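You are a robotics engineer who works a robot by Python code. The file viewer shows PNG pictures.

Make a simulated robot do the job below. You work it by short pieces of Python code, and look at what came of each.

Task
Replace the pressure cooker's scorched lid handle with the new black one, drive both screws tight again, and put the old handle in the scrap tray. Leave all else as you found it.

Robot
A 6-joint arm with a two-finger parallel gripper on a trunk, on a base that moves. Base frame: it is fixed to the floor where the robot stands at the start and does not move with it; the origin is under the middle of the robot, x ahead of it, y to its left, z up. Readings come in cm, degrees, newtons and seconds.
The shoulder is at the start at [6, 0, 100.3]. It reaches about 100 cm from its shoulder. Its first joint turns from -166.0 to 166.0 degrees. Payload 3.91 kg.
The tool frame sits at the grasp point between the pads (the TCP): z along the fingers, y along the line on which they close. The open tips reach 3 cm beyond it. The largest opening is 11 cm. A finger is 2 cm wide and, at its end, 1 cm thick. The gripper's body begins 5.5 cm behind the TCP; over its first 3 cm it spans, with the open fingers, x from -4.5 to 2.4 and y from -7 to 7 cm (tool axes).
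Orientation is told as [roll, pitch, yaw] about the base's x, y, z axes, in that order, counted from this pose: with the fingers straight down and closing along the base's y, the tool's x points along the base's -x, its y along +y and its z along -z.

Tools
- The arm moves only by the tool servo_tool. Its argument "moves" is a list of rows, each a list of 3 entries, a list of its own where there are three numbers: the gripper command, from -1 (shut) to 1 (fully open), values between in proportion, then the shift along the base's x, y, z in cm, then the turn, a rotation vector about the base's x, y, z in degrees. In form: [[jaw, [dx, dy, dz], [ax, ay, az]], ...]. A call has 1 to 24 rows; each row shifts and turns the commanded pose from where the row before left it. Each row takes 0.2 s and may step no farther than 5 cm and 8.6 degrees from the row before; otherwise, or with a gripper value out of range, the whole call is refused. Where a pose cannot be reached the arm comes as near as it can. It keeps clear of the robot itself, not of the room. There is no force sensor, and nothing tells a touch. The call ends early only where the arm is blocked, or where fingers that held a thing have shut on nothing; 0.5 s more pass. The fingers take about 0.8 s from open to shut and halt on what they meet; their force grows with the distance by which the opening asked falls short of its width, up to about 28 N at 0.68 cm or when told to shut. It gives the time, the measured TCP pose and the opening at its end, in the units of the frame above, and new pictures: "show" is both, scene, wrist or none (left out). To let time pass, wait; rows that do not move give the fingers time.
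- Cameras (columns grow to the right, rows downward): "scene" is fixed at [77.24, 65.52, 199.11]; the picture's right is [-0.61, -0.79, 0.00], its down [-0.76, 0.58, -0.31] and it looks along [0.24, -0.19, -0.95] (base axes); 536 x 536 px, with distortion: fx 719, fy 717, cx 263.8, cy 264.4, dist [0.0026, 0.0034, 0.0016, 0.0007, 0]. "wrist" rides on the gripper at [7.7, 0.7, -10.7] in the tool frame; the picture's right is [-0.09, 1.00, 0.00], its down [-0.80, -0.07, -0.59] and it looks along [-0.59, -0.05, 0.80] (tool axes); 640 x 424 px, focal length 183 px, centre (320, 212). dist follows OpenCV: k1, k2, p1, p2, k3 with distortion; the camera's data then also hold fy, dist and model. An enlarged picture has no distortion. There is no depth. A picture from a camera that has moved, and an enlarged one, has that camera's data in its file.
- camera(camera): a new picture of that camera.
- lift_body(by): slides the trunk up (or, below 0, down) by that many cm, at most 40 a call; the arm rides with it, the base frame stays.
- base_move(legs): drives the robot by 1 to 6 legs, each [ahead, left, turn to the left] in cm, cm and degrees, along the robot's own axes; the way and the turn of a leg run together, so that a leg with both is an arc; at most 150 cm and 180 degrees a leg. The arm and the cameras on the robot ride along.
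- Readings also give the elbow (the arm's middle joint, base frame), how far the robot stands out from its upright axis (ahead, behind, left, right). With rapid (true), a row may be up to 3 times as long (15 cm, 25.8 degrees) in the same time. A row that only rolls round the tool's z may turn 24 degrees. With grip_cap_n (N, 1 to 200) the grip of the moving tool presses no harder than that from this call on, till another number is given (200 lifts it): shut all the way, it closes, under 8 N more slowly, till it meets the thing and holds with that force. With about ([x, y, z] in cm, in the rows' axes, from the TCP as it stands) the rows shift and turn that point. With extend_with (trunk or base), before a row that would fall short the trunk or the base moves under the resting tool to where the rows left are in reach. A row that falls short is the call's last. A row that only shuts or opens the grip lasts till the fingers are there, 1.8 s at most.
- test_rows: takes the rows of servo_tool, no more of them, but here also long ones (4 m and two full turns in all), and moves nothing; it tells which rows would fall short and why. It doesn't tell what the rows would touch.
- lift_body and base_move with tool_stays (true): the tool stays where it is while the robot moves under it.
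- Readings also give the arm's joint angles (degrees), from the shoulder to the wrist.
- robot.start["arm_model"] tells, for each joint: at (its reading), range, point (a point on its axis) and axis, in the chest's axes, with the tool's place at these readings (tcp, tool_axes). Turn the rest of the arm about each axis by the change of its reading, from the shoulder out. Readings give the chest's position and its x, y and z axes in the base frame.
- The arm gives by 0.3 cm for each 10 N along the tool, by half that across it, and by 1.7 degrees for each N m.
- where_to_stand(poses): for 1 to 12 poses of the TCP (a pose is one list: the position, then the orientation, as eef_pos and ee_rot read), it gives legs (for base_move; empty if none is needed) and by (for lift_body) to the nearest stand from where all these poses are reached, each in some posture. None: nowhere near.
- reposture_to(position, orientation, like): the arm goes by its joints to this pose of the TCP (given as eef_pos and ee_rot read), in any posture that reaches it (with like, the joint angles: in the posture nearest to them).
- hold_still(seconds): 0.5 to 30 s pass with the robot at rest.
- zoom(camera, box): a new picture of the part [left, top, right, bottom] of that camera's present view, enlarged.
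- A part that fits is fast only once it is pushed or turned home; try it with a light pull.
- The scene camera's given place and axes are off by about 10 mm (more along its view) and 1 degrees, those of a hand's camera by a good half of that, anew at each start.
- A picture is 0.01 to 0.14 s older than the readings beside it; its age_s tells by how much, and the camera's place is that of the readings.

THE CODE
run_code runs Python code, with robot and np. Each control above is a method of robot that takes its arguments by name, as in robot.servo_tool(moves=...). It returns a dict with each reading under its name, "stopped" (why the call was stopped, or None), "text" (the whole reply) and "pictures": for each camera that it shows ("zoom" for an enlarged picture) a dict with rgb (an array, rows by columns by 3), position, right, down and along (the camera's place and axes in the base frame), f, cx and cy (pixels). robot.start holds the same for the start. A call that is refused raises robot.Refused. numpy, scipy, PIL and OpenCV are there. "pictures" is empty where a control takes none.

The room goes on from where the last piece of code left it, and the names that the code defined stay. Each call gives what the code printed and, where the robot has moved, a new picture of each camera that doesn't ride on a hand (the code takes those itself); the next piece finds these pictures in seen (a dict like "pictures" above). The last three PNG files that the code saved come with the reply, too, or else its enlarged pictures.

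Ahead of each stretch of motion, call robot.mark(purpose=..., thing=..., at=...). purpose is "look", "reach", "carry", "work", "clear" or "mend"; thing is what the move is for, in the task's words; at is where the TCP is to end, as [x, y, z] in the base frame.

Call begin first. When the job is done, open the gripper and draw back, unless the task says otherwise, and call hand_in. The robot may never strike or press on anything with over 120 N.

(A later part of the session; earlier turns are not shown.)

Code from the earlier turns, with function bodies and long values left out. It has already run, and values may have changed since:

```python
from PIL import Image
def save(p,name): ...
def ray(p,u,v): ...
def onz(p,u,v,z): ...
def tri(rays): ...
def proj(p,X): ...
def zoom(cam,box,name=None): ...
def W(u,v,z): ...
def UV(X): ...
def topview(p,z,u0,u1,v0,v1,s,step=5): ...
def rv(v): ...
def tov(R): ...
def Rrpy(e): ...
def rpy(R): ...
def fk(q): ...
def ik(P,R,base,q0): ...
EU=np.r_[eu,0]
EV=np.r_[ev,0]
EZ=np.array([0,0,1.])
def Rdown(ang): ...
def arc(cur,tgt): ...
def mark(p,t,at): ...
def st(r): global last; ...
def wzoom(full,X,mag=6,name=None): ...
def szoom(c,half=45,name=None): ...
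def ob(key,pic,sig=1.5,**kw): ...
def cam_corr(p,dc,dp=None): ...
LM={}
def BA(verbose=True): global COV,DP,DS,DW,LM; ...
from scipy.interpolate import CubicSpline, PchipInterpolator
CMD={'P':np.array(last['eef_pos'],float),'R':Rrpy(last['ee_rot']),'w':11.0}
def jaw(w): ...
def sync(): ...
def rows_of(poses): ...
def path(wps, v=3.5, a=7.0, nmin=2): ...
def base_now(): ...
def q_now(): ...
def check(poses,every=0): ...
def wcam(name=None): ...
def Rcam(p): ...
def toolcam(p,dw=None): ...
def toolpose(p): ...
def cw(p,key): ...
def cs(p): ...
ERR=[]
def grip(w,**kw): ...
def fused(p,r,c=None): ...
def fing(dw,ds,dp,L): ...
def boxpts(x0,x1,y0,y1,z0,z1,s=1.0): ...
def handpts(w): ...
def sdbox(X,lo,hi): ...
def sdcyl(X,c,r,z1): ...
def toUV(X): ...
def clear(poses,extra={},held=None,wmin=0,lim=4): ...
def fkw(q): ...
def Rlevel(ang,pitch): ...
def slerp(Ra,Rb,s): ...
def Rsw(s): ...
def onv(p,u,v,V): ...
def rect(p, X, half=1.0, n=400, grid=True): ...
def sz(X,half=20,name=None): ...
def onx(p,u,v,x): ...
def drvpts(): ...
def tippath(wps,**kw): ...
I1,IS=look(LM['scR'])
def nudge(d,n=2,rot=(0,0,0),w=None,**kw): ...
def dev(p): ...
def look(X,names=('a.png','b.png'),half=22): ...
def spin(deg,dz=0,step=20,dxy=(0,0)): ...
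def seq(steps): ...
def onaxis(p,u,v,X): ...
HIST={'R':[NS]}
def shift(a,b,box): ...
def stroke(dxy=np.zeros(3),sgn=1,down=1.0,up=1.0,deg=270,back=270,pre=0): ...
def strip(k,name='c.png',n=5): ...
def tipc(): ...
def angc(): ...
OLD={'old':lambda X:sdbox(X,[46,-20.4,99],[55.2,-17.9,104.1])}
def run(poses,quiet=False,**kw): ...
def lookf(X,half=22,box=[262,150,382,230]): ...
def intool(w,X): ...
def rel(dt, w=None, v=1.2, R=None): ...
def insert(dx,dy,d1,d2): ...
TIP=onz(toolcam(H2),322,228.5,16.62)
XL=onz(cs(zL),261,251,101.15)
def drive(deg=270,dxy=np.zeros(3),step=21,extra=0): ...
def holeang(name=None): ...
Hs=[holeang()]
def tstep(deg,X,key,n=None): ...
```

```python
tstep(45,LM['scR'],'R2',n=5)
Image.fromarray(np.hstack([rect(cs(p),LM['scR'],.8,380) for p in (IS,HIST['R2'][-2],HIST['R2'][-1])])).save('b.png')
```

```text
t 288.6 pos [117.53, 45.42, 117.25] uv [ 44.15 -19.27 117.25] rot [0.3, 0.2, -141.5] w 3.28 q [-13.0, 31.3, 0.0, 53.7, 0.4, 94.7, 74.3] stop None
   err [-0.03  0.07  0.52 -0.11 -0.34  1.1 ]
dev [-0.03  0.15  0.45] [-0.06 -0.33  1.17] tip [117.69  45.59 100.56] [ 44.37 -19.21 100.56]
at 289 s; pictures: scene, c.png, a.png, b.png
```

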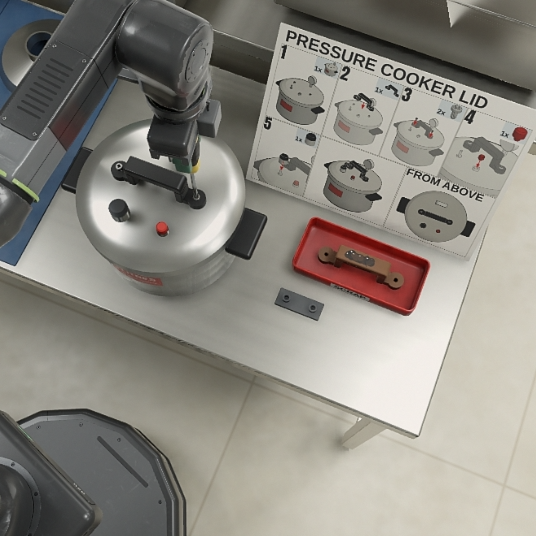

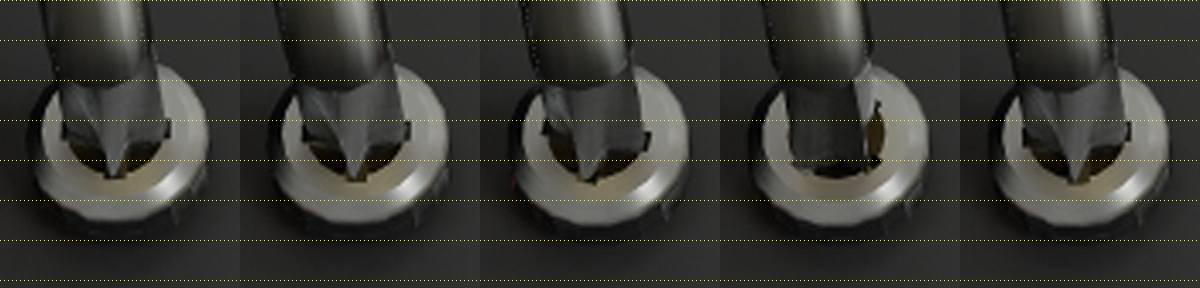

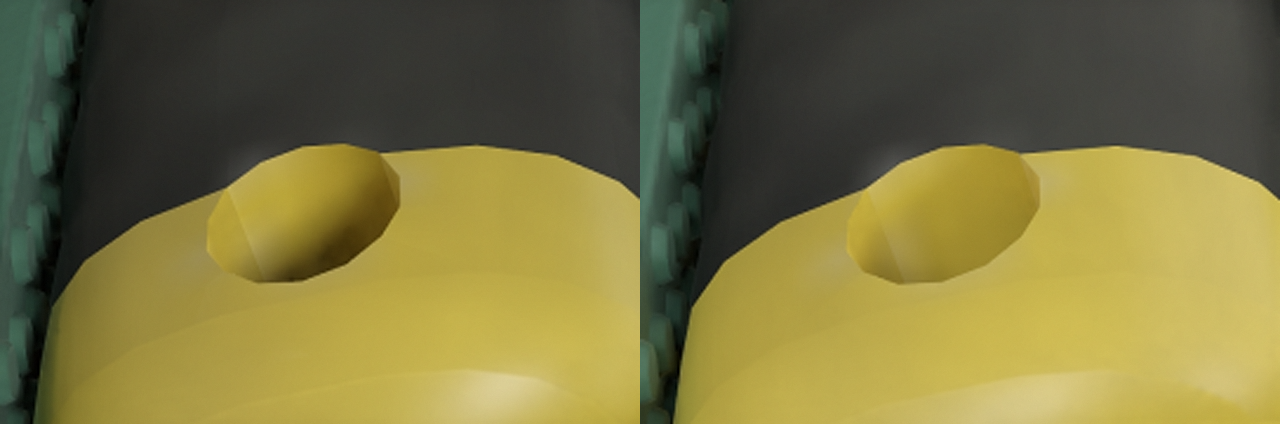

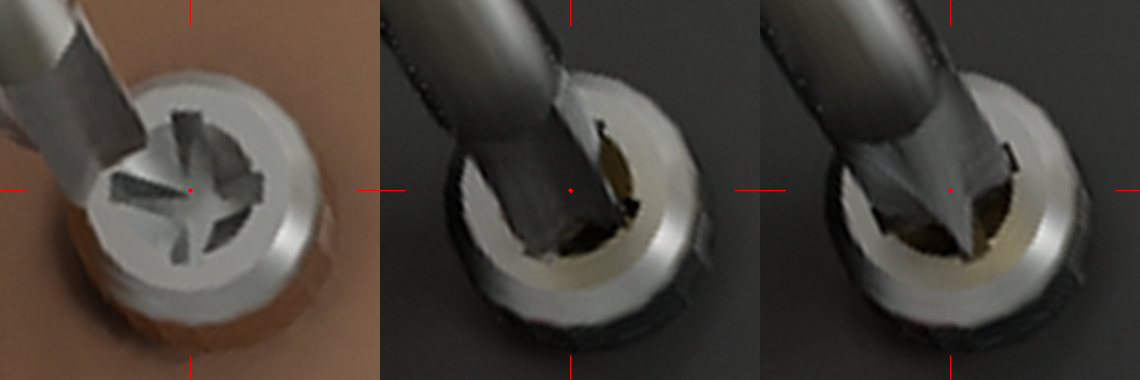

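```python
tstep(15,LM['scR'],'R2',n=3)
Image.fromarray(np.hstack([rect(cs(p),LM['scR'],.8,380) for p in (IS,HIST['R2'][-2],HIST['R2'][-1])])).save('b.png')
```

```text
t 289.5 pos [117.48, 45.54, 117.1] uv [ 44.17 -19.14 117.1 ] rot [0.5, 0.1, -155.9] w 3.28 q [-13.1, 31.0, 0.0, 54.2, 0.1, 94.3, 88.9] stop None
   err [-0.06  0.17  0.37 -0.42 -0.29  1.7 ]
dev [-0.03  0.22  0.44] [-0.4  -0.24  1.68] tip [117.67  45.56 100.55] [ 44.34 -19.22 100.55]
at 289 s; pictures: scene, c.png, a.png, b.png
```

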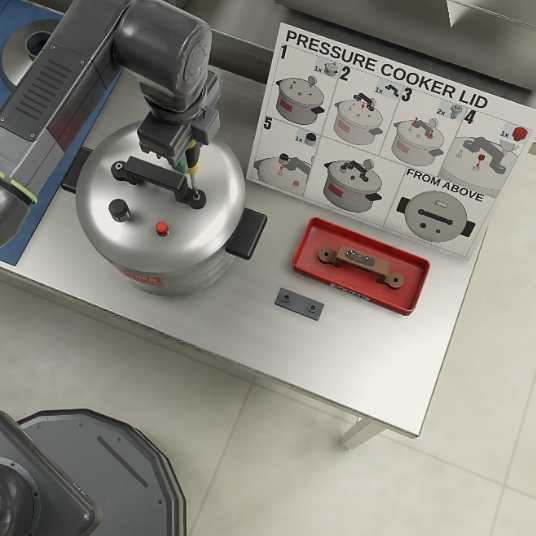

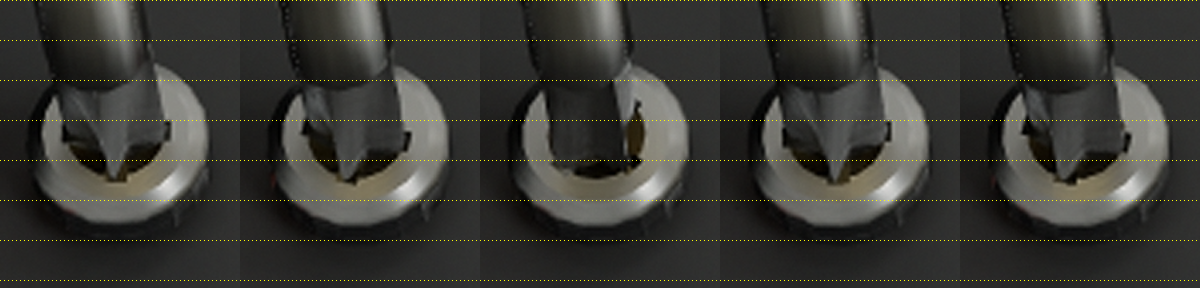

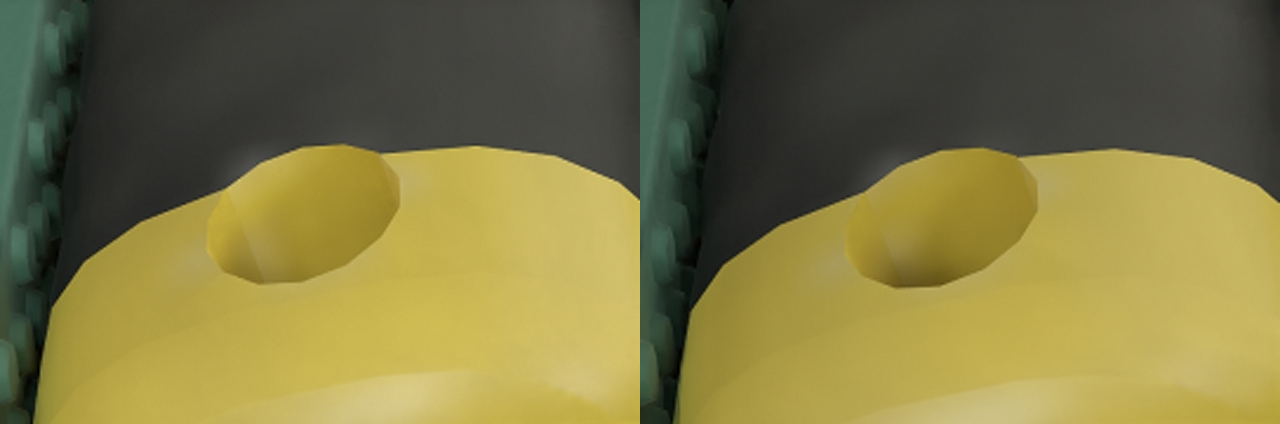

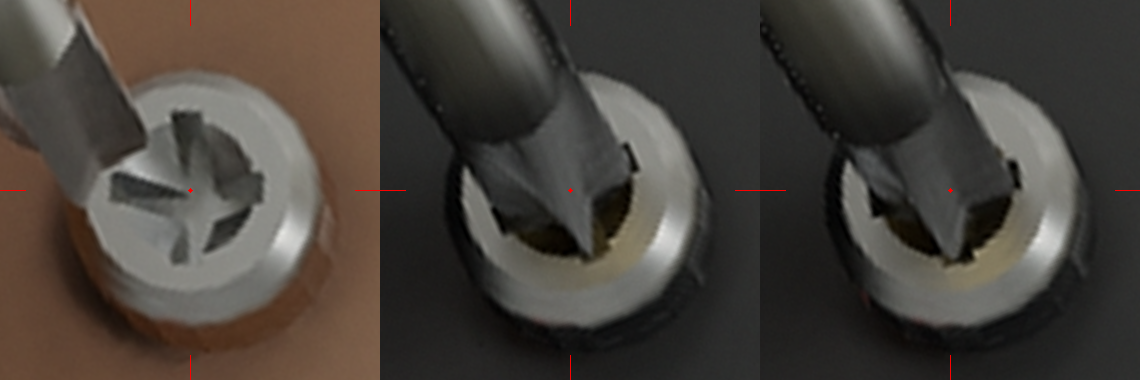

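```python
tstep(10,LM['scR'],'R2',n=2)
Image.fromarray(np.hstack([rect(cs(p),LM['scR'],.8,380) for p in (IS,HIST['R2'][-2],HIST['R2'][-1])])).save('b.png')
```

```text
t 290.3 pos [117.48, 45.52, 117.1] uv [ 44.16 -19.16 117.1 ] rot [0.4, 0.0, -165.9] w 3.3 q [-13.1, 31.1, 0.0, 54.0, 0.1, 94.5, 98.9] stop None
   err [-0.05  0.13  0.37 -0.39 -0.09  1.7 ]
dev [-0.07  0.18  0.39] [-0.29 -0.14  1.69] tip [117.6   45.56 100.51] [ 44.28 -19.19 100.51]
at 290 s; pictures: scene, c.png, a.png, b.png
```

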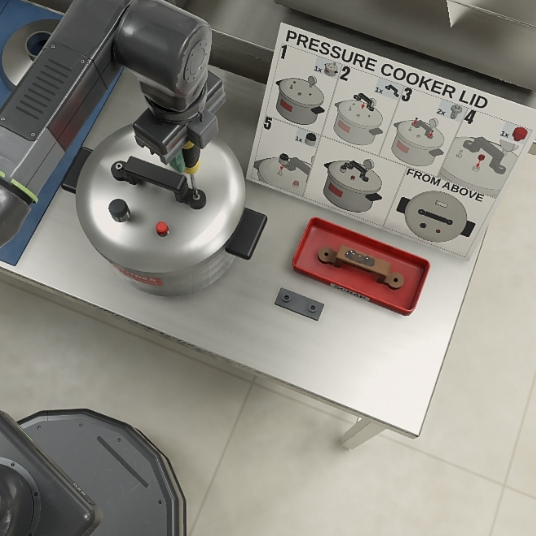

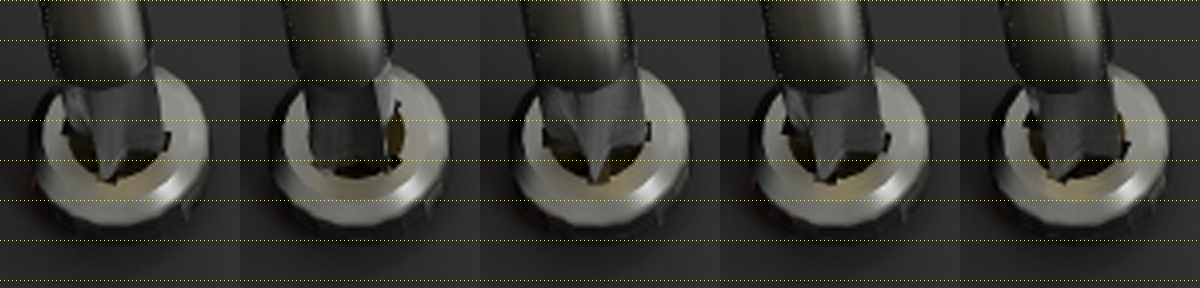

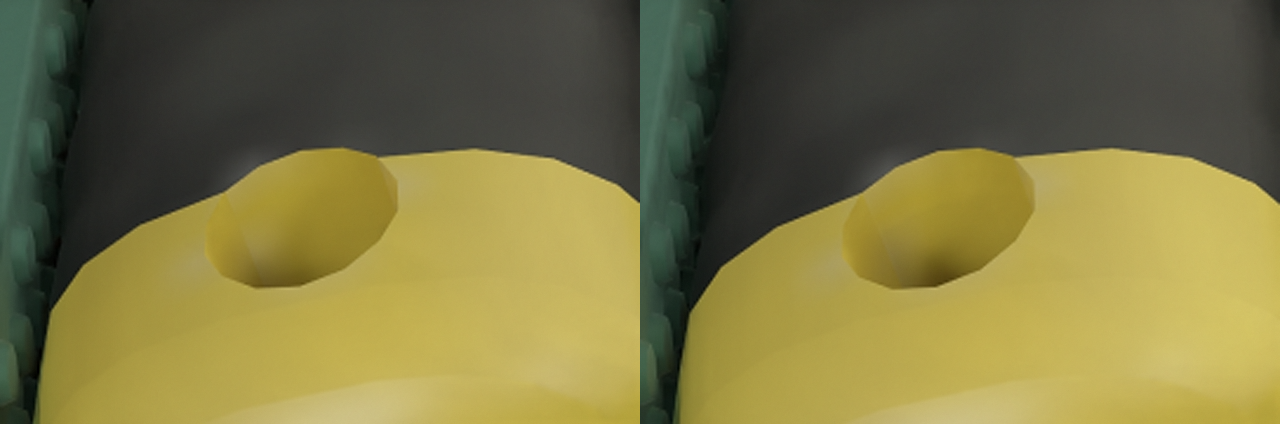

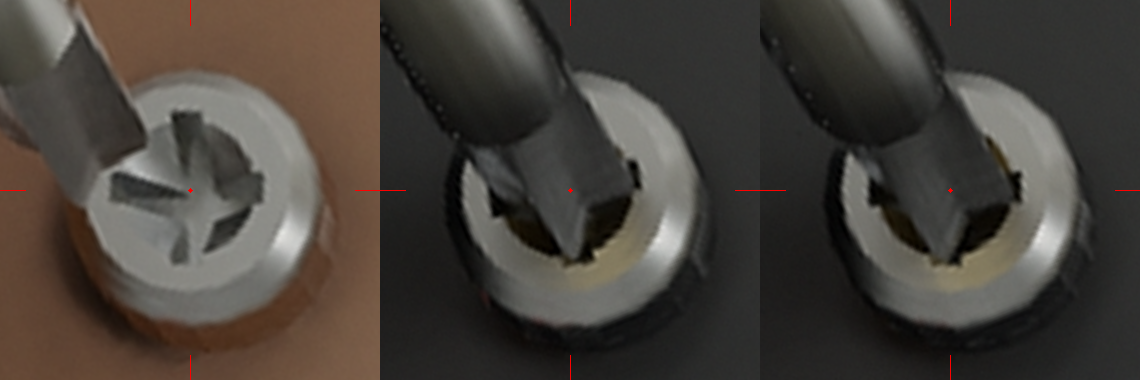

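```python
run(seq([(0,-4,1)])); 
T0=tipc(); print(UV(T0),angc())
T1=XL+[0,0,0.9]-[0.02,0.12,0]; d=T1-T0; d[2]=0
ps=seq([(0.35,1.5,1),(0.9,0,1)]); R1=ps[-1][1]; T0=T0+[0,0,1.25]
pts=np.array([T0,T0+[0,0,3.4]+0.02*d,np.r_[((T0+T1)/2)[:2],106.2],T1+[0,0,3.0]-0.02*d,T1])
sp=PchipInterpolator([0,3,7.5,12,16],pts); tot=263-(angc()+1.5)
for i in range(1,17):
    R=R1@rv([0,0,-tot*min(1,i/14)]); ps.append((sp(i)-R@TIP,R,0))
ok=check(ps); clear(ps,OLD,held=drvpts(),wmin=3.3)
mark('carry','screwdriver',ps[-1][0])
if ok: run(ps,rapid=True)
N1,NS=look(LM['scL'],half=14); HIST['L2']=[NS]
zR2=sz(LM['scR'],14)
Image.fromarray(np.hstack([rect(cs(p),LM['scR'],.8,380) for p in (IS,HIST['R2'][-1],zR2)])).save('c.png')
```

```text
t 290.8 pos [117.47, 45.55, 117.08] uv [ 44.16 -19.13 117.08] rot [0.4, -0.2, -169.6] w 3.35 q [-13.2, 31.0, 0.0, 54.3, -0.2, 94.3, 102.7] stop None
   err [-0.06  0.15  0.35 -0.43  0.13  2.  ]
[ 44.26 -19.29 100.11] -22.002473019129127
n 18 min [ -26.65   28.9    46.2     0.03   94.81 -166.93] max [-13.08  31.55  55.     0.04 103.18 103.08] end [ -26.65   28.92   55.      0.04   96.11 -166.85] err 0.0 maxstep 20.2
{('held', 'pot'): (2.0, 0), ('held', 'old'): (1.2, 15)}
t 294.9 pos [128.38, 51.8, 118.61] uv [ 56.74 -19.26 118.61] rot [0.0, 0.2, 113.2] w 3.32 q [-26.7, 28.7, 0.0, 55.5, -0.1, 95.5, -166.6] stop None
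   err [-0.05 -0.04 -0.06 -0.19 -0.08 -0.2 ]
dev [ 0.07  0.07 -0.09] [-0.24 -0.08 -0.19] tip [128.61  51.75 101.96] [ 56.91 -19.42 101.96]
at 295 s; pictures: scene, a.png, b.png, c.png
```

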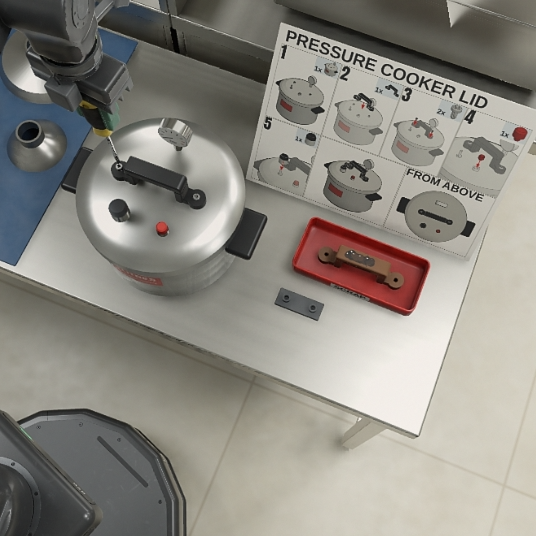

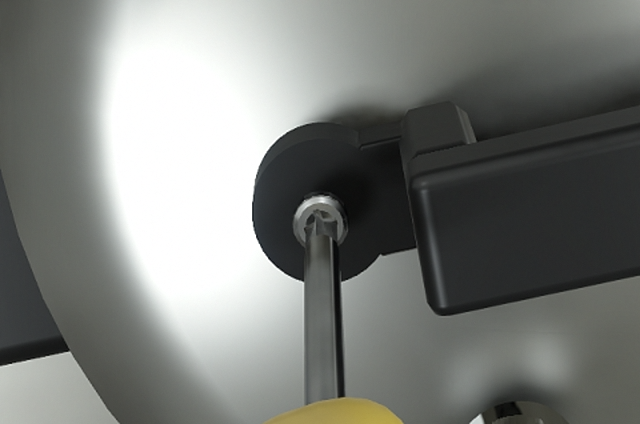

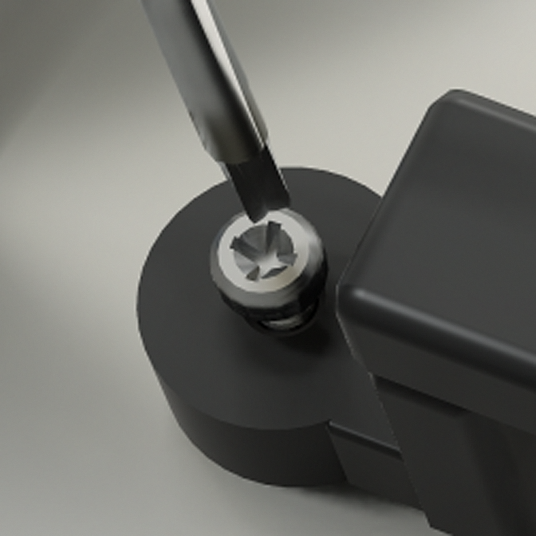

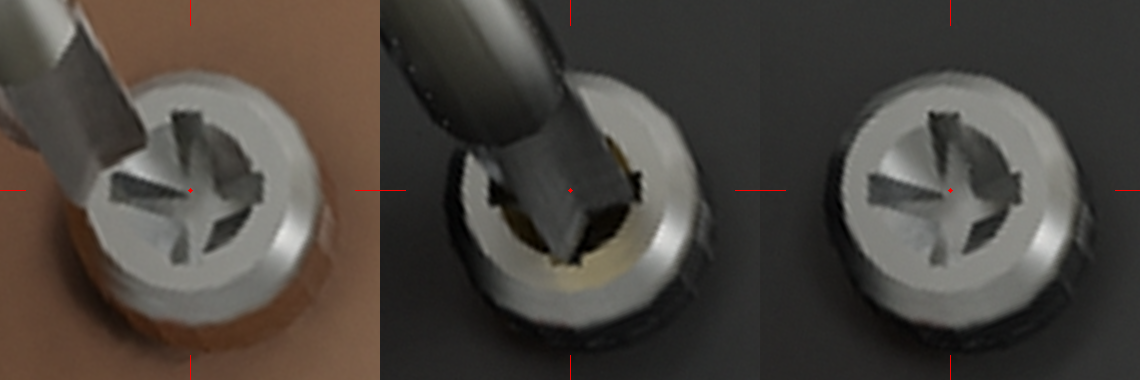

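```python
c=cam_corr(N1,DW); s=cs(NS)
a,e1=tri([ray(c,320.5,222),ray(s,261,251)]); b,e2=tri([ray(c,322,227),ray(s,269,206)]); print(UV(a),UV(b),e1,e2)
Hs.append(holeang('c.png'))
TIP=onz(toolcam(N1),322,227,16.62); print(TIP)
d=a-b; print(d)
mark('work','left screw',CMD['P']-[0,0,1.6])
run(seq([(np.r_[d[:2]*0.8,-0.35],0,1),(-0.75,0,2)]))
N1,NS=look(LM['scL'],half=14); HIST['L2'].append(NS)
```

```text
[ 56.95 -19.3  101.08] [ 56.85 -19.44 101.83] [np.float64(0.014180125927236194), np.float64(0.014180125927254275)] [np.float64(0.07108085419474523), np.float64(0.0710808541947341)]
[ 0.14 -0.04 16.62]
[ 0.01  0.18 -0.75]
t 295.8 pos [128.49, 51.99, 117.66] uv [ 56.93 -19.15 117.66] rot [0.2, 0.2, 113.2] w 3.32 q [-26.9, 28.6, 0.0, 57.1, -0.3, 94.1, -166.4] stop None
   err [ 0.05  0.01  0.09 -0.26  0.1  -0.2 ]
dev [0.05 0.05 0.09] [-0.3   0.11 -0.2 ] tip [128.55  51.83 101.04] [ 56.9  -19.32 101.04]
at 296 s; pictures: scene, c.png, a.png, b.png
```

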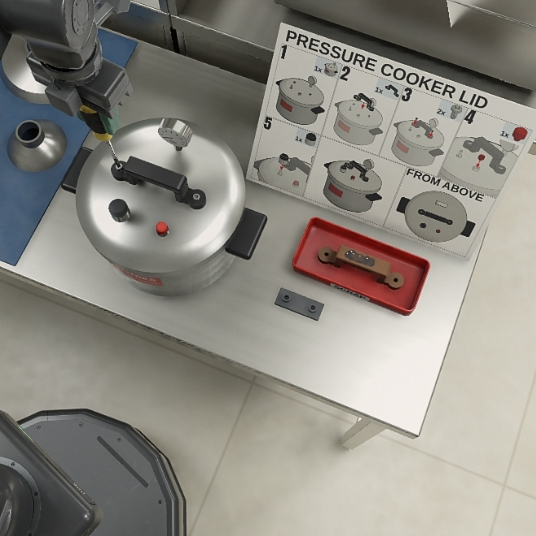

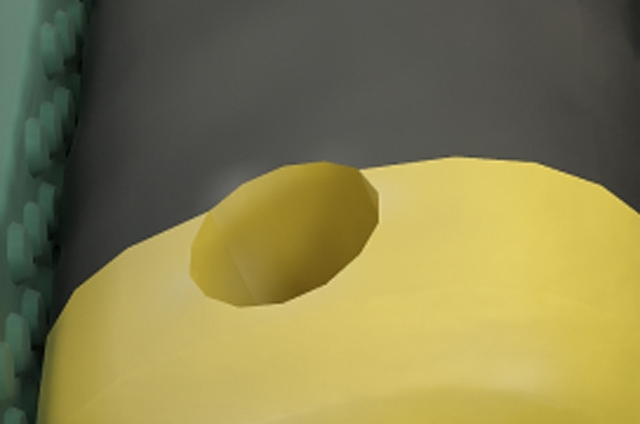

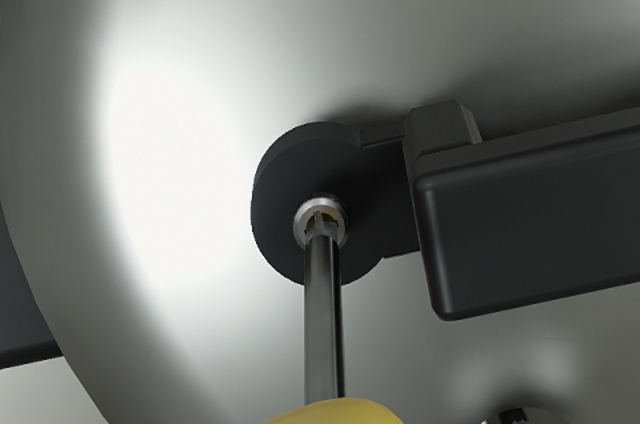

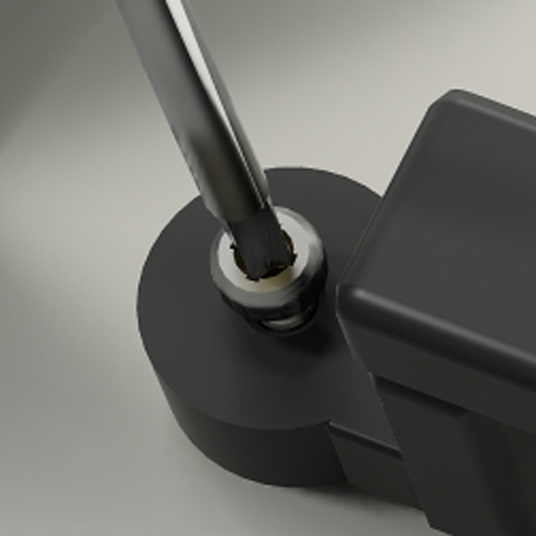

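```python
run(seq([(-0.03*EU-0.1*EZ,-40,4),(-0.1,-292,15)]))
N1,NS=look(LM['scL'],half=14); HIST['L2'].append(NS); strip('L2')
```

```text
t 300.1 pos [128.41, 52.01, 117.59] uv [ 56.87 -19.09 117.59] rot [0.4, 0.3, 141.7] w 3.32 q [-26.9, 28.4, 0.0, 57.4, -0.3, 93.6, 165.1] stop None
   err [ 0.04  0.1   0.22 -0.5   0.01  0.3 ]
dev [0.14 0.11 0.24] [-0.53  0.01  0.29] tip [128.64  51.81 100.99] [ 56.96 -19.38 100.99]
at 300 s; pictures: scene, a.png, b.png, c.png
```

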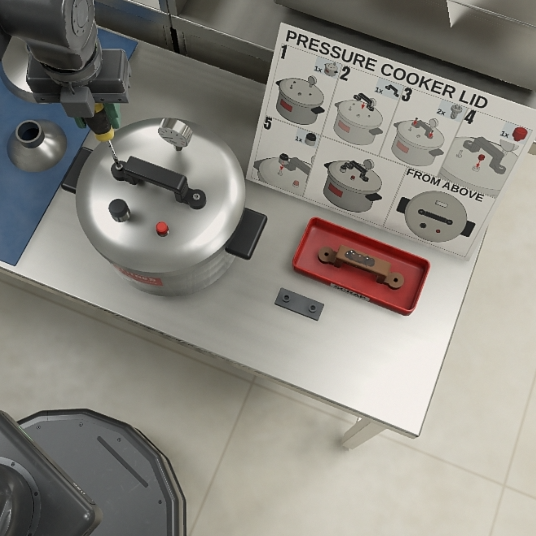

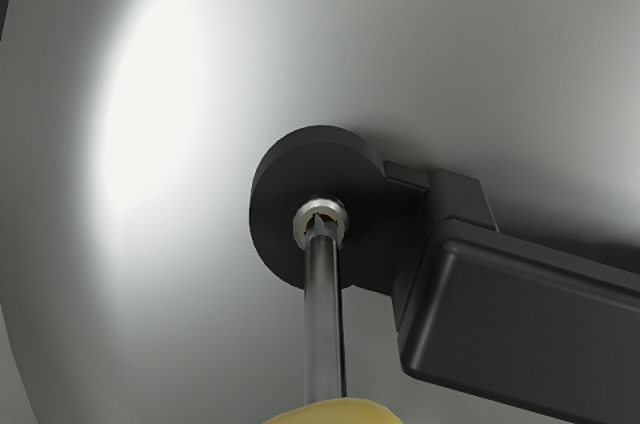

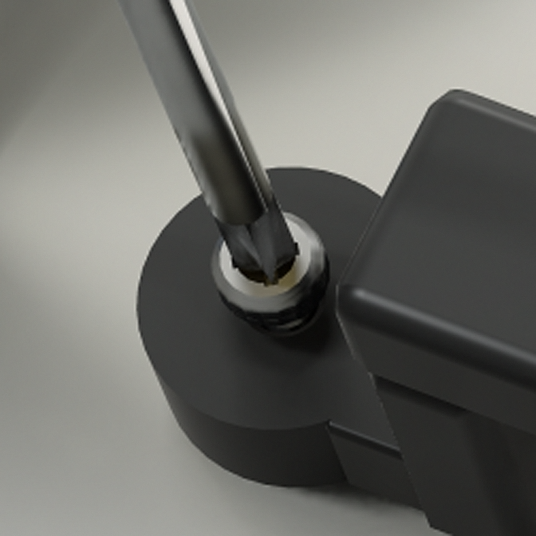

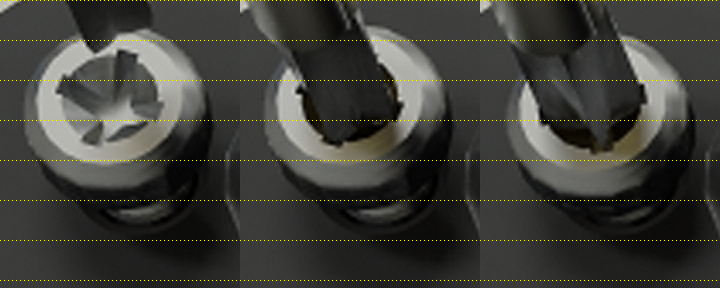

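```python
for k in range(5):
    drive(dxy=0.03*EV if k==0 else np.zeros(3),extra=0.1 if k==4 else 0)
    N1,NS=look(LM['scL'],half=14); HIST['L2'].append(NS)
    if abs(ERR[-1][5])>0.8 or ERR[-1][2]>0.65: break
strip('L2')
Image.fromarray(np.hstack([rect(cs(p),LM['scL'],.8,380) for p in (HIST['L'][0],HIST['L2'][-2],HIST['L2'][-1])])).save('a.png')
```

```text
t 303.8 pos [128.48, 52.01, 117.66] uv [ 56.93 -19.13 117.66] rot [-0.2, 0.0, 51.2] w 3.32 q [-26.9, 28.6, 0.0, 57.1, 0.0, 94.0, -104.5] stop None
   err [-0.07 -0.01  0.29 -0.13 -0.15 -0.2 ]
t 306.8 pos [128.25, 52.09, 117.56] uv [ 56.77 -18.94 117.56] rot [0.3, 0.5, 141.5] w 3.32 q [-26.7, 28.4, 0.0, 57.6, -0.2, 93.5, 165.1] stop None
   err [-0.11  0.15  0.25 -0.55 -0.21  0.1 ]
dev [-0.02  0.13  0.24] [-0.49 -0.23  0.12] tip [128.54  51.87 100.93] [ 56.91 -19.27 100.93]
t 310.2 pos [128.58, 52.12, 117.51] uv [ 57.07 -19.08 117.51] rot [-0.2, 0.4, 51.1] w 3.32 q [-27.2, 28.5, 0.0, 57.5, -0.3, 93.6, -104.1] stop None
   err [ 0.03  0.1   0.2  -0.44  0.1  -0.3 ]
t 313.3 pos [128.38, 52.0, 117.54] uv [ 56.84 -19.09 117.54] rot [0.3, 0.2, 141.6] w 3.32 q [-26.8, 28.5, 0.0, 57.5, -0.2, 93.6, 165.1] stop None
   err [ 0.02  0.06  0.29 -0.36  0.03  0.2 ]
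dev [0.1  0.05 0.28] [-0.36  0.04  0.2 ] tip [128.58  51.83 100.91] [ 56.93 -19.33 100.91]
t 317.0 pos [128.61, 52.05, 117.44] uv [ 57.06 -19.16 117.44] rot [-0.5, 0.0, 51.4] w 3.32 q [-26.8, 28.5, 0.0, 57.6, 0.1, 93.5, -104.6] stop None
   err [ 0.06  0.03  0.19 -0.31 -0.39  0.  ]
t 320.0 pos [128.41, 52.0, 117.42] uv [ 56.86 -19.1  117.42] rot [0.4, 0.3, 141.4] w 3.32 q [-26.8, 28.6, 0.0, 57.6, -0.2, 93.5, 165.3] stop None
   err [ 0.05  0.06  0.23 -0.5   0.01  0.  ]
dev [0.1  0.06 0.21] [-0.43 -0.01 -0.02] tip [128.6   51.82 100.78] [ 56.94 -19.35 100.78]
t 323.5 pos [128.34, 52.13, 117.68] uv [ 56.87 -18.95 117.68] rot [-0.1, 0.3, 51.5] w 3.32 q [-26.9, 28.5, 0.0, 57.3, -0.3, 94.0, -104.7] stop None
   err [-0.21  0.11  0.49 -0.3   0.11  0.1 ]
t 326.5 pos [128.29, 51.91, 117.19] uv [ 56.71 -19.12 117.19] rot [0.1, 0.5, 141.5] w 3.32 q [-26.6, 28.5, 0.0, 57.7, 0.1, 93.3, 165.0] stop None
   err [-0.07 -0.03  0.06 -0.39 -0.33  0.1 ]
dev [-0.    0.01  0.11] [-0.34 -0.36  0.07] tip [128.6   51.8  100.62] [ 56.92 -19.37 100.62]
t 330.2 pos [128.46, 51.98, 117.2] uv [ 56.9  -19.14 117.2 ] rot [-0.4, 0.2, 51.4] w 3.32 q [-26.8, 28.7, 0.0, 57.5, 0.0, 93.5, -104.7] stop None
   err [-0.09 -0.04  0.17 -0.41 -0.19  0.  ]
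t 333.1 pos [128.39, 51.94, 117.21] uv [ 56.81 -19.14 117.21] rot [0.1, 0.3, 141.6] w 3.32 q [-26.6, 28.5, 0.0, 57.8, 0.0, 93.1, 165.0] stop None
   err [ 0.03 -0.    0.24 -0.27 -0.17  0.2 ]
dev [0.1  0.07 0.31] [-0.26 -0.27  0.15] tip [128.67  51.88 100.67] [ 57.03 -19.34 100.67]
at 333 s; pictures: scene, b.png, c.png, a.png
```

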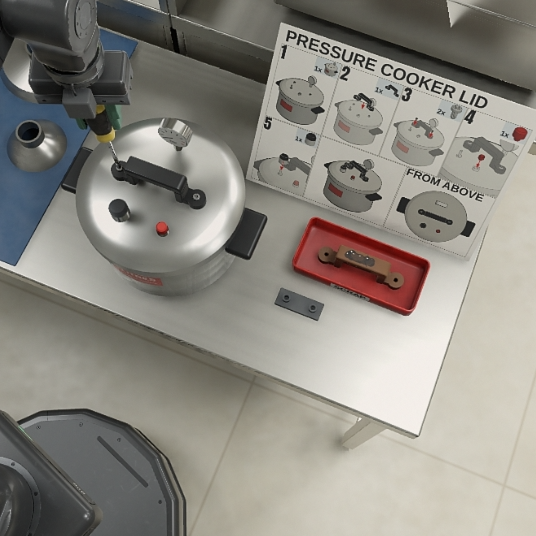

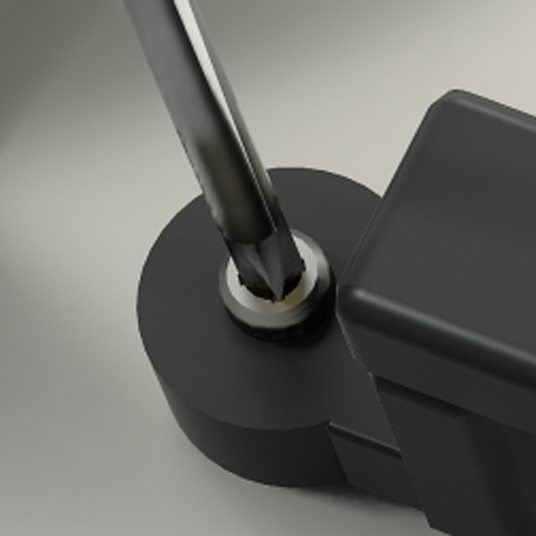

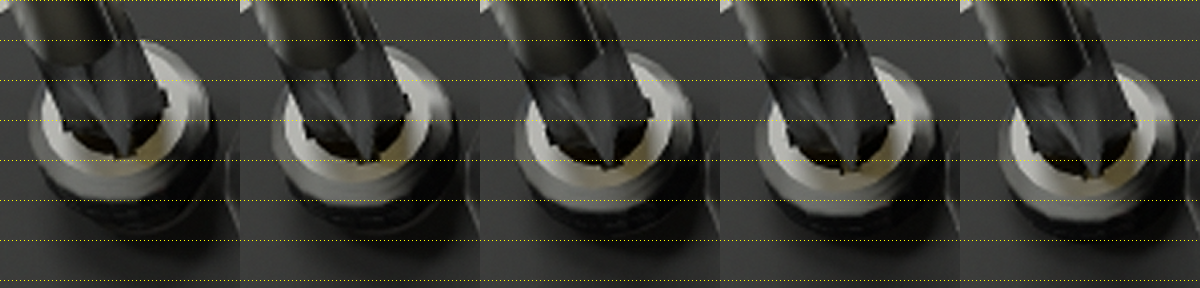

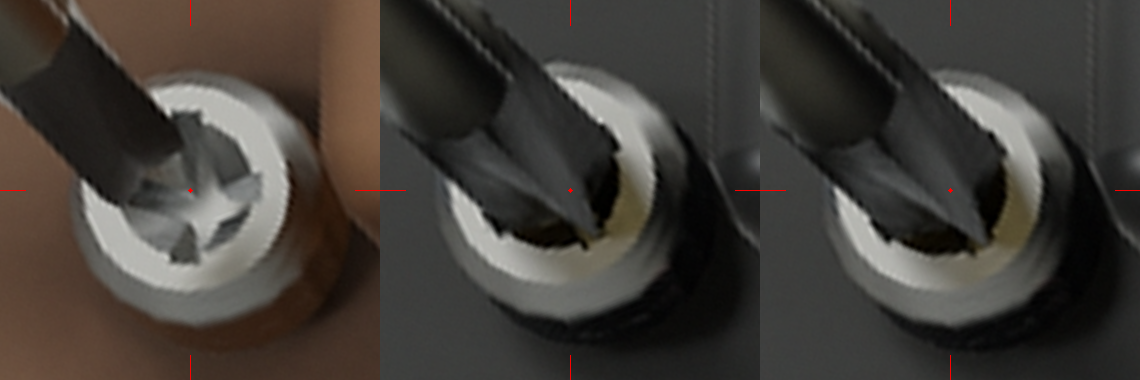

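```python
run(seq([(1.1,0,2),(0,270,12),(-1.3,0,2)]))
tstep(90,LM['scL'],'L2',n=6); tot=90
while ERR[-1][5]<0.7 and tot<230:
    tstep(25,LM['scL'],'L2',n=3); tot+=25
print(tot)
Image.fromarray(np.hstack([rect(cs(p),LM['scL'],.8,380) for p in (HIST['L'][0],HIST['L2'][-2],HIST['L2'][-1])])).save('b.png')
```

```text
t 336.6 pos [128.48, 52.15, 117.16] uv [ 57.   -19.01 117.16] rot [-0.4, 0.6, 51.4] w 3.32 q [-27.1, 28.5, 0.0, 58.0, -0.4, 92.9, -104.4] stop None
   err [-0.07  0.13  0.39 -0.72  0.06  0.  ]
t 338.2 pos [128.53, 51.86, 117.32] uv [ 56.9  -19.28 117.32] rot [0.0, -0.2, -38.5] w 3.32 q [-26.8, 29.0, 0.0, 57.2, 0.1, 93.6, -14.8] stop None
   err [-0.1   0.03  0.57 -0.12 -0.15  0.1 ]
dev [-0.03  0.04  0.55] [-0.19 -0.15  0.12] tip [128.51  51.87 100.68] [ 56.88 -19.26 100.68]
t 339.3 pos [128.48, 51.89, 117.31] uv [ 56.87 -19.23 117.31] rot [0.0, -0.5, -63.4] w 3.32 q [-26.8, 28.8, 0.0, 57.5, 0.1, 93.2, 10.0] stop None
   err [-0.11  0.11  0.57 -0.45 -0.22  0.2 ]
dev [-0.01  0.14  0.47] [-0.42 -0.24  0.23] tip [128.55  51.91 100.59] [ 56.94 -19.25 100.59]
t 340.2 pos [128.54, 51.78, 117.24] uv [ 56.86 -19.36 117.24] rot [0.3, -0.4, -88.5] w 3.32 q [-26.7, 28.8, 0.0, 57.5, 0.0, 93.2, 35.2] stop None
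   err [ 0.01  0.03  0.51 -0.39 -0.31  0.1 ]
dev [0.   0.14 0.52] [-0.41 -0.28  0.09] tip [128.57  51.91 100.63] [ 56.96 -19.26 100.63]
t 341.2 pos [128.52, 51.75, 117.23] uv [ 56.83 -19.37 117.23] rot [0.4, -0.3, -113.6] w 3.32 q [-26.7, 28.8, 0.0, 57.5, 0.0, 93.2, 60.2] stop None
   err [ 0.05  0.01  0.51 -0.43 -0.25  0.  ]
dev [0.08 0.1  0.51] [-0.4  -0.24  0.05] tip [128.63  51.87 100.61] [ 56.99 -19.33 100.61]
t 342.2 pos [128.37, 51.86, 117.24] uv [ 56.76 -19.2  117.24] rot [0.6, 0.0, -138.5] w 3.32 q [-26.6, 28.7, 0.0, 57.7, 0.0, 93.0, 85.1] stop None
   err [-0.04  0.1   0.53 -0.45 -0.4   0.1 ]
dev [0.04 0.13 0.52] [-0.46 -0.36  0.11] tip [128.63  51.88 100.61] [ 56.99 -19.32 100.61]
t 343.1 pos [128.27, 51.84, 117.17] uv [ 56.66 -19.17 117.17] rot [0.5, 0.4, -163.4] w 3.32 q [-26.5, 28.6, 0.0, 57.8, 0.2, 92.9, 109.9] stop None
   err [-0.09  0.03  0.47 -0.37 -0.53  0.2 ]
dev [-0.04  0.16  0.48] [-0.41 -0.57  0.18] tip [128.61  51.94 100.56] [ 57.   -19.26 100.56]
t 344.1 pos [128.33, 51.98, 117.19] uv [ 56.78 -19.08 117.19] rot [0.8, 0.8, 172.2] w 3.32 q [-26.7, 28.2, 0.0, 58.4, -0.1, 92.3, 134.4] stop None
   err [-0.01  0.11  0.5  -0.91 -0.68  0.8 ]
dev [0.08 0.13 0.49] [-0.88 -0.55  0.8 ] tip [128.72  51.76 100.57] [ 57.01 -19.46 100.57]
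240
at 344 s; pictures: scene, c.png, a.png, b.png
```

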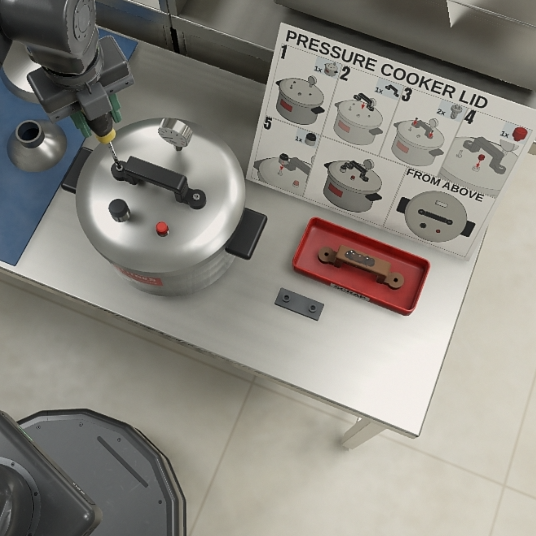

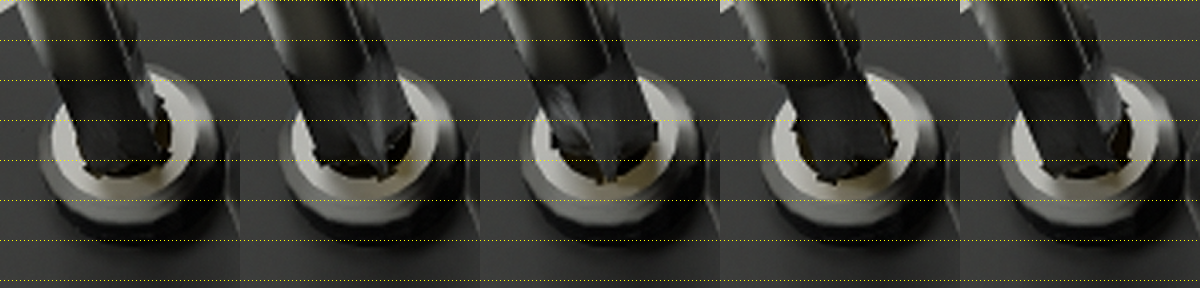

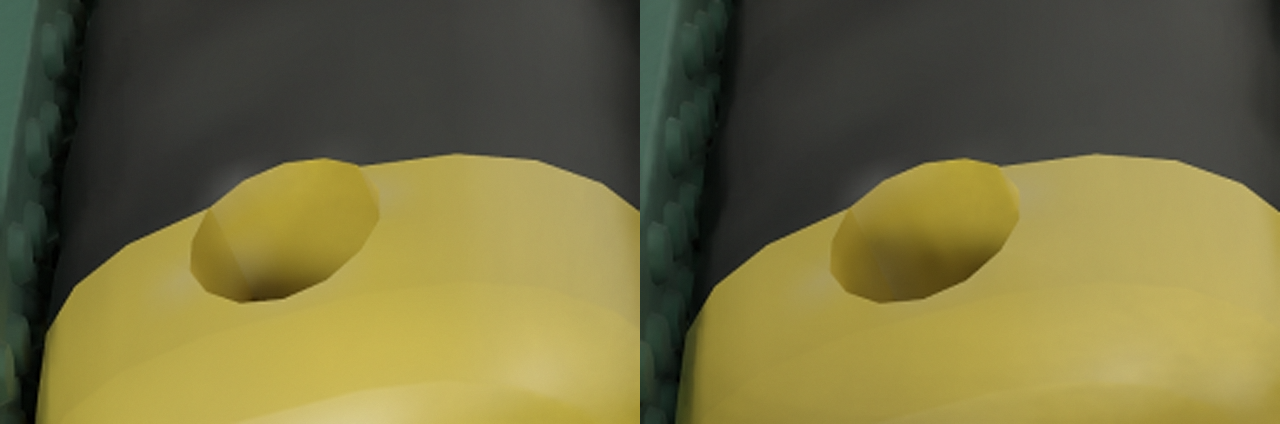

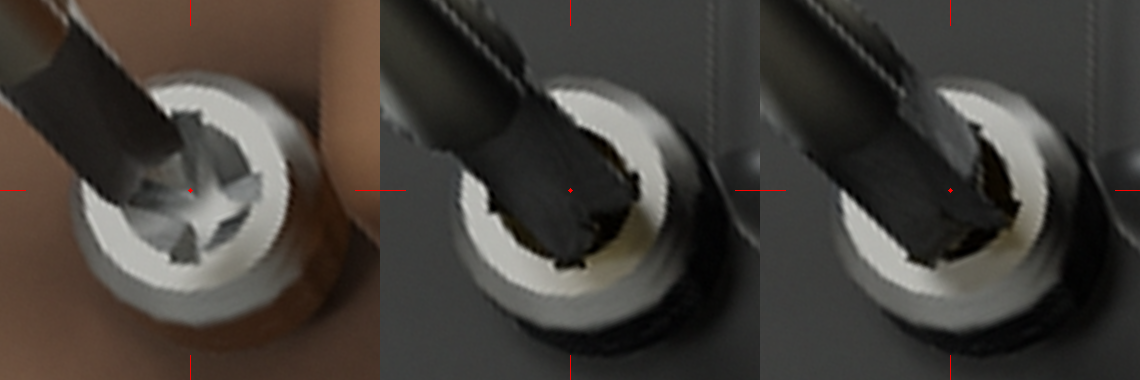

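```python
tstep(24,LM['scL'],'L2',n=4)
if ERR[-1][5]<1.8 and last['gripper_width']<3.37: tstep(9,LM['scL'],'L2',n=2)
Image.fromarray(np.hstack([rect(cs(p),LM['scL'],.8,380) for p in (HIST['L'][0],HIST['L2'][-2],HIST['L2'][-1])])).save('b.png')
```

```text
t 345.2 pos [128.36, 52.03, 117.22] uv [ 56.83 -19.05 117.22] rot [0.5, 0.5, 148.8] w 3.32 q [-26.8, 28.4, 0.0, 58.1, -0.2, 92.7, 158.0] stop None
   err [ 0.01  0.1   0.54 -0.69 -0.16  1.4 ]
dev [0.09 0.09 0.56] [-0.69 -0.21  1.31] tip [128.64  51.78 100.63] [ 56.95 -19.41 100.63]
t 346.0 pos [128.39, 52.04, 117.22] uv [ 56.87 -19.06 117.22] rot [0.4, 0.4, 140.0] w 3.32 q [-26.9, 28.5, 0.0, 58.0, -0.3, 92.9, 166.7] stop None
   err [ 0.03  0.09  0.54 -0.57 -0.04  1.6 ]
dev [0.11 0.11 0.54] [-0.57 -0.04  1.58] tip [128.62  51.83 100.6 ] [ 56.96 -19.35 100.6 ]
at 346 s; pictures: scene, c.png, a.png, b.png
```

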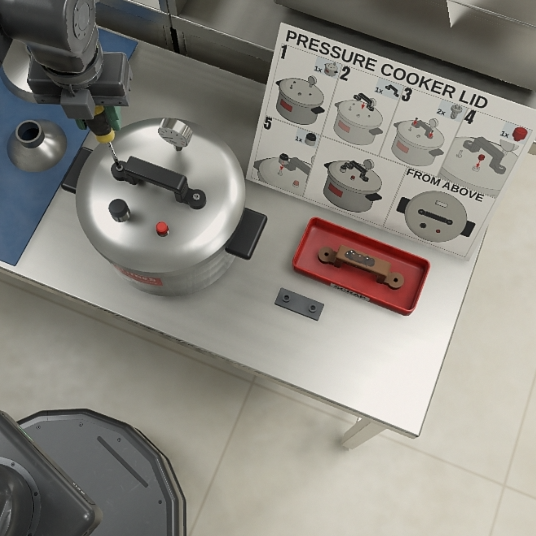

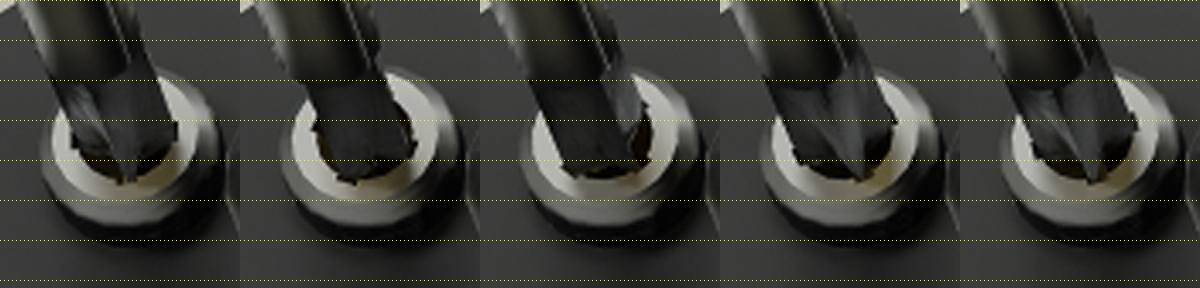

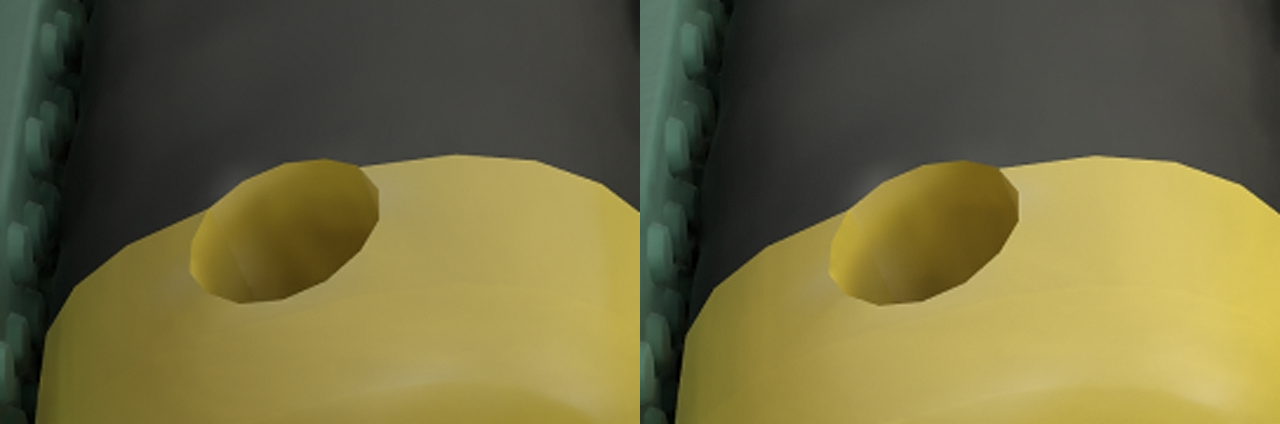

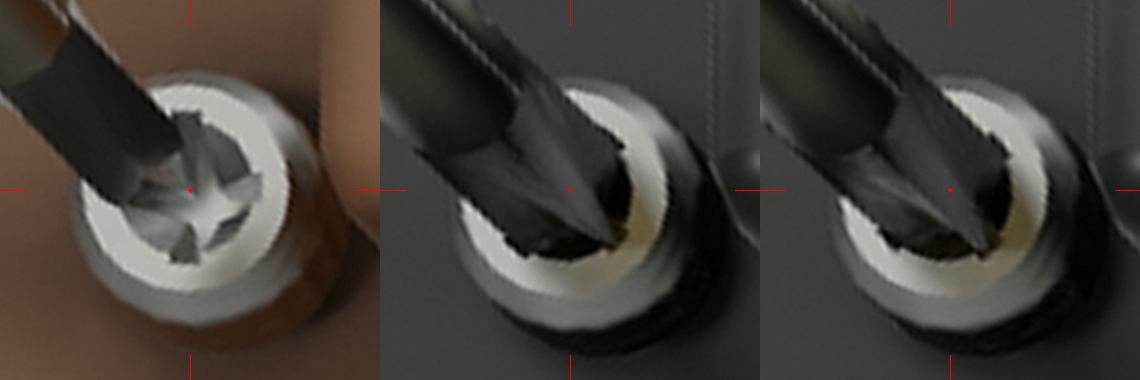

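```python
run(seq([(0.4,1.5,1),(0.9,0,1),(0,90,4),(-1.3,0,2),(0,0,1)]))
tstep(13,LM['scL'],'L2',n=3)
Image.fromarray(np.hstack([rect(cs(p),LM['scL'],.8,380) for p in (HIST['L'][0],HIST['L2'][-2],HIST['L2'][-1])])).save('b.png')
```

```text
t 348.2 pos [128.39, 51.72, 117.18] uv [ 56.7  -19.33 117.18] rot [0.5, -0.3, -130.1] w 3.32 q [-26.6, 28.7, 0.0, 57.6, -0.1, 93.0, 76.6] stop None
   err [-0.04 -0.03  0.5  -0.55 -0.19  0.  ]
t 349.0 pos [128.35, 51.72, 117.18] uv [ 56.67 -19.31 117.18] rot [0.6, 0.1, -141.4] w 3.32 q [-26.6, 28.7, 0.0, 57.6, 0.0, 93.1, 88.0] stop None
   err [-0.05 -0.05  0.5  -0.41 -0.45  1.7 ]
dev [0.01 0.03 0.53] [-0.44 -0.36  1.63] tip [128.6   51.79 100.59] [ 56.92 -19.38 100.59]
at 349 s; pictures: scene, c.png, a.png, b.png
```

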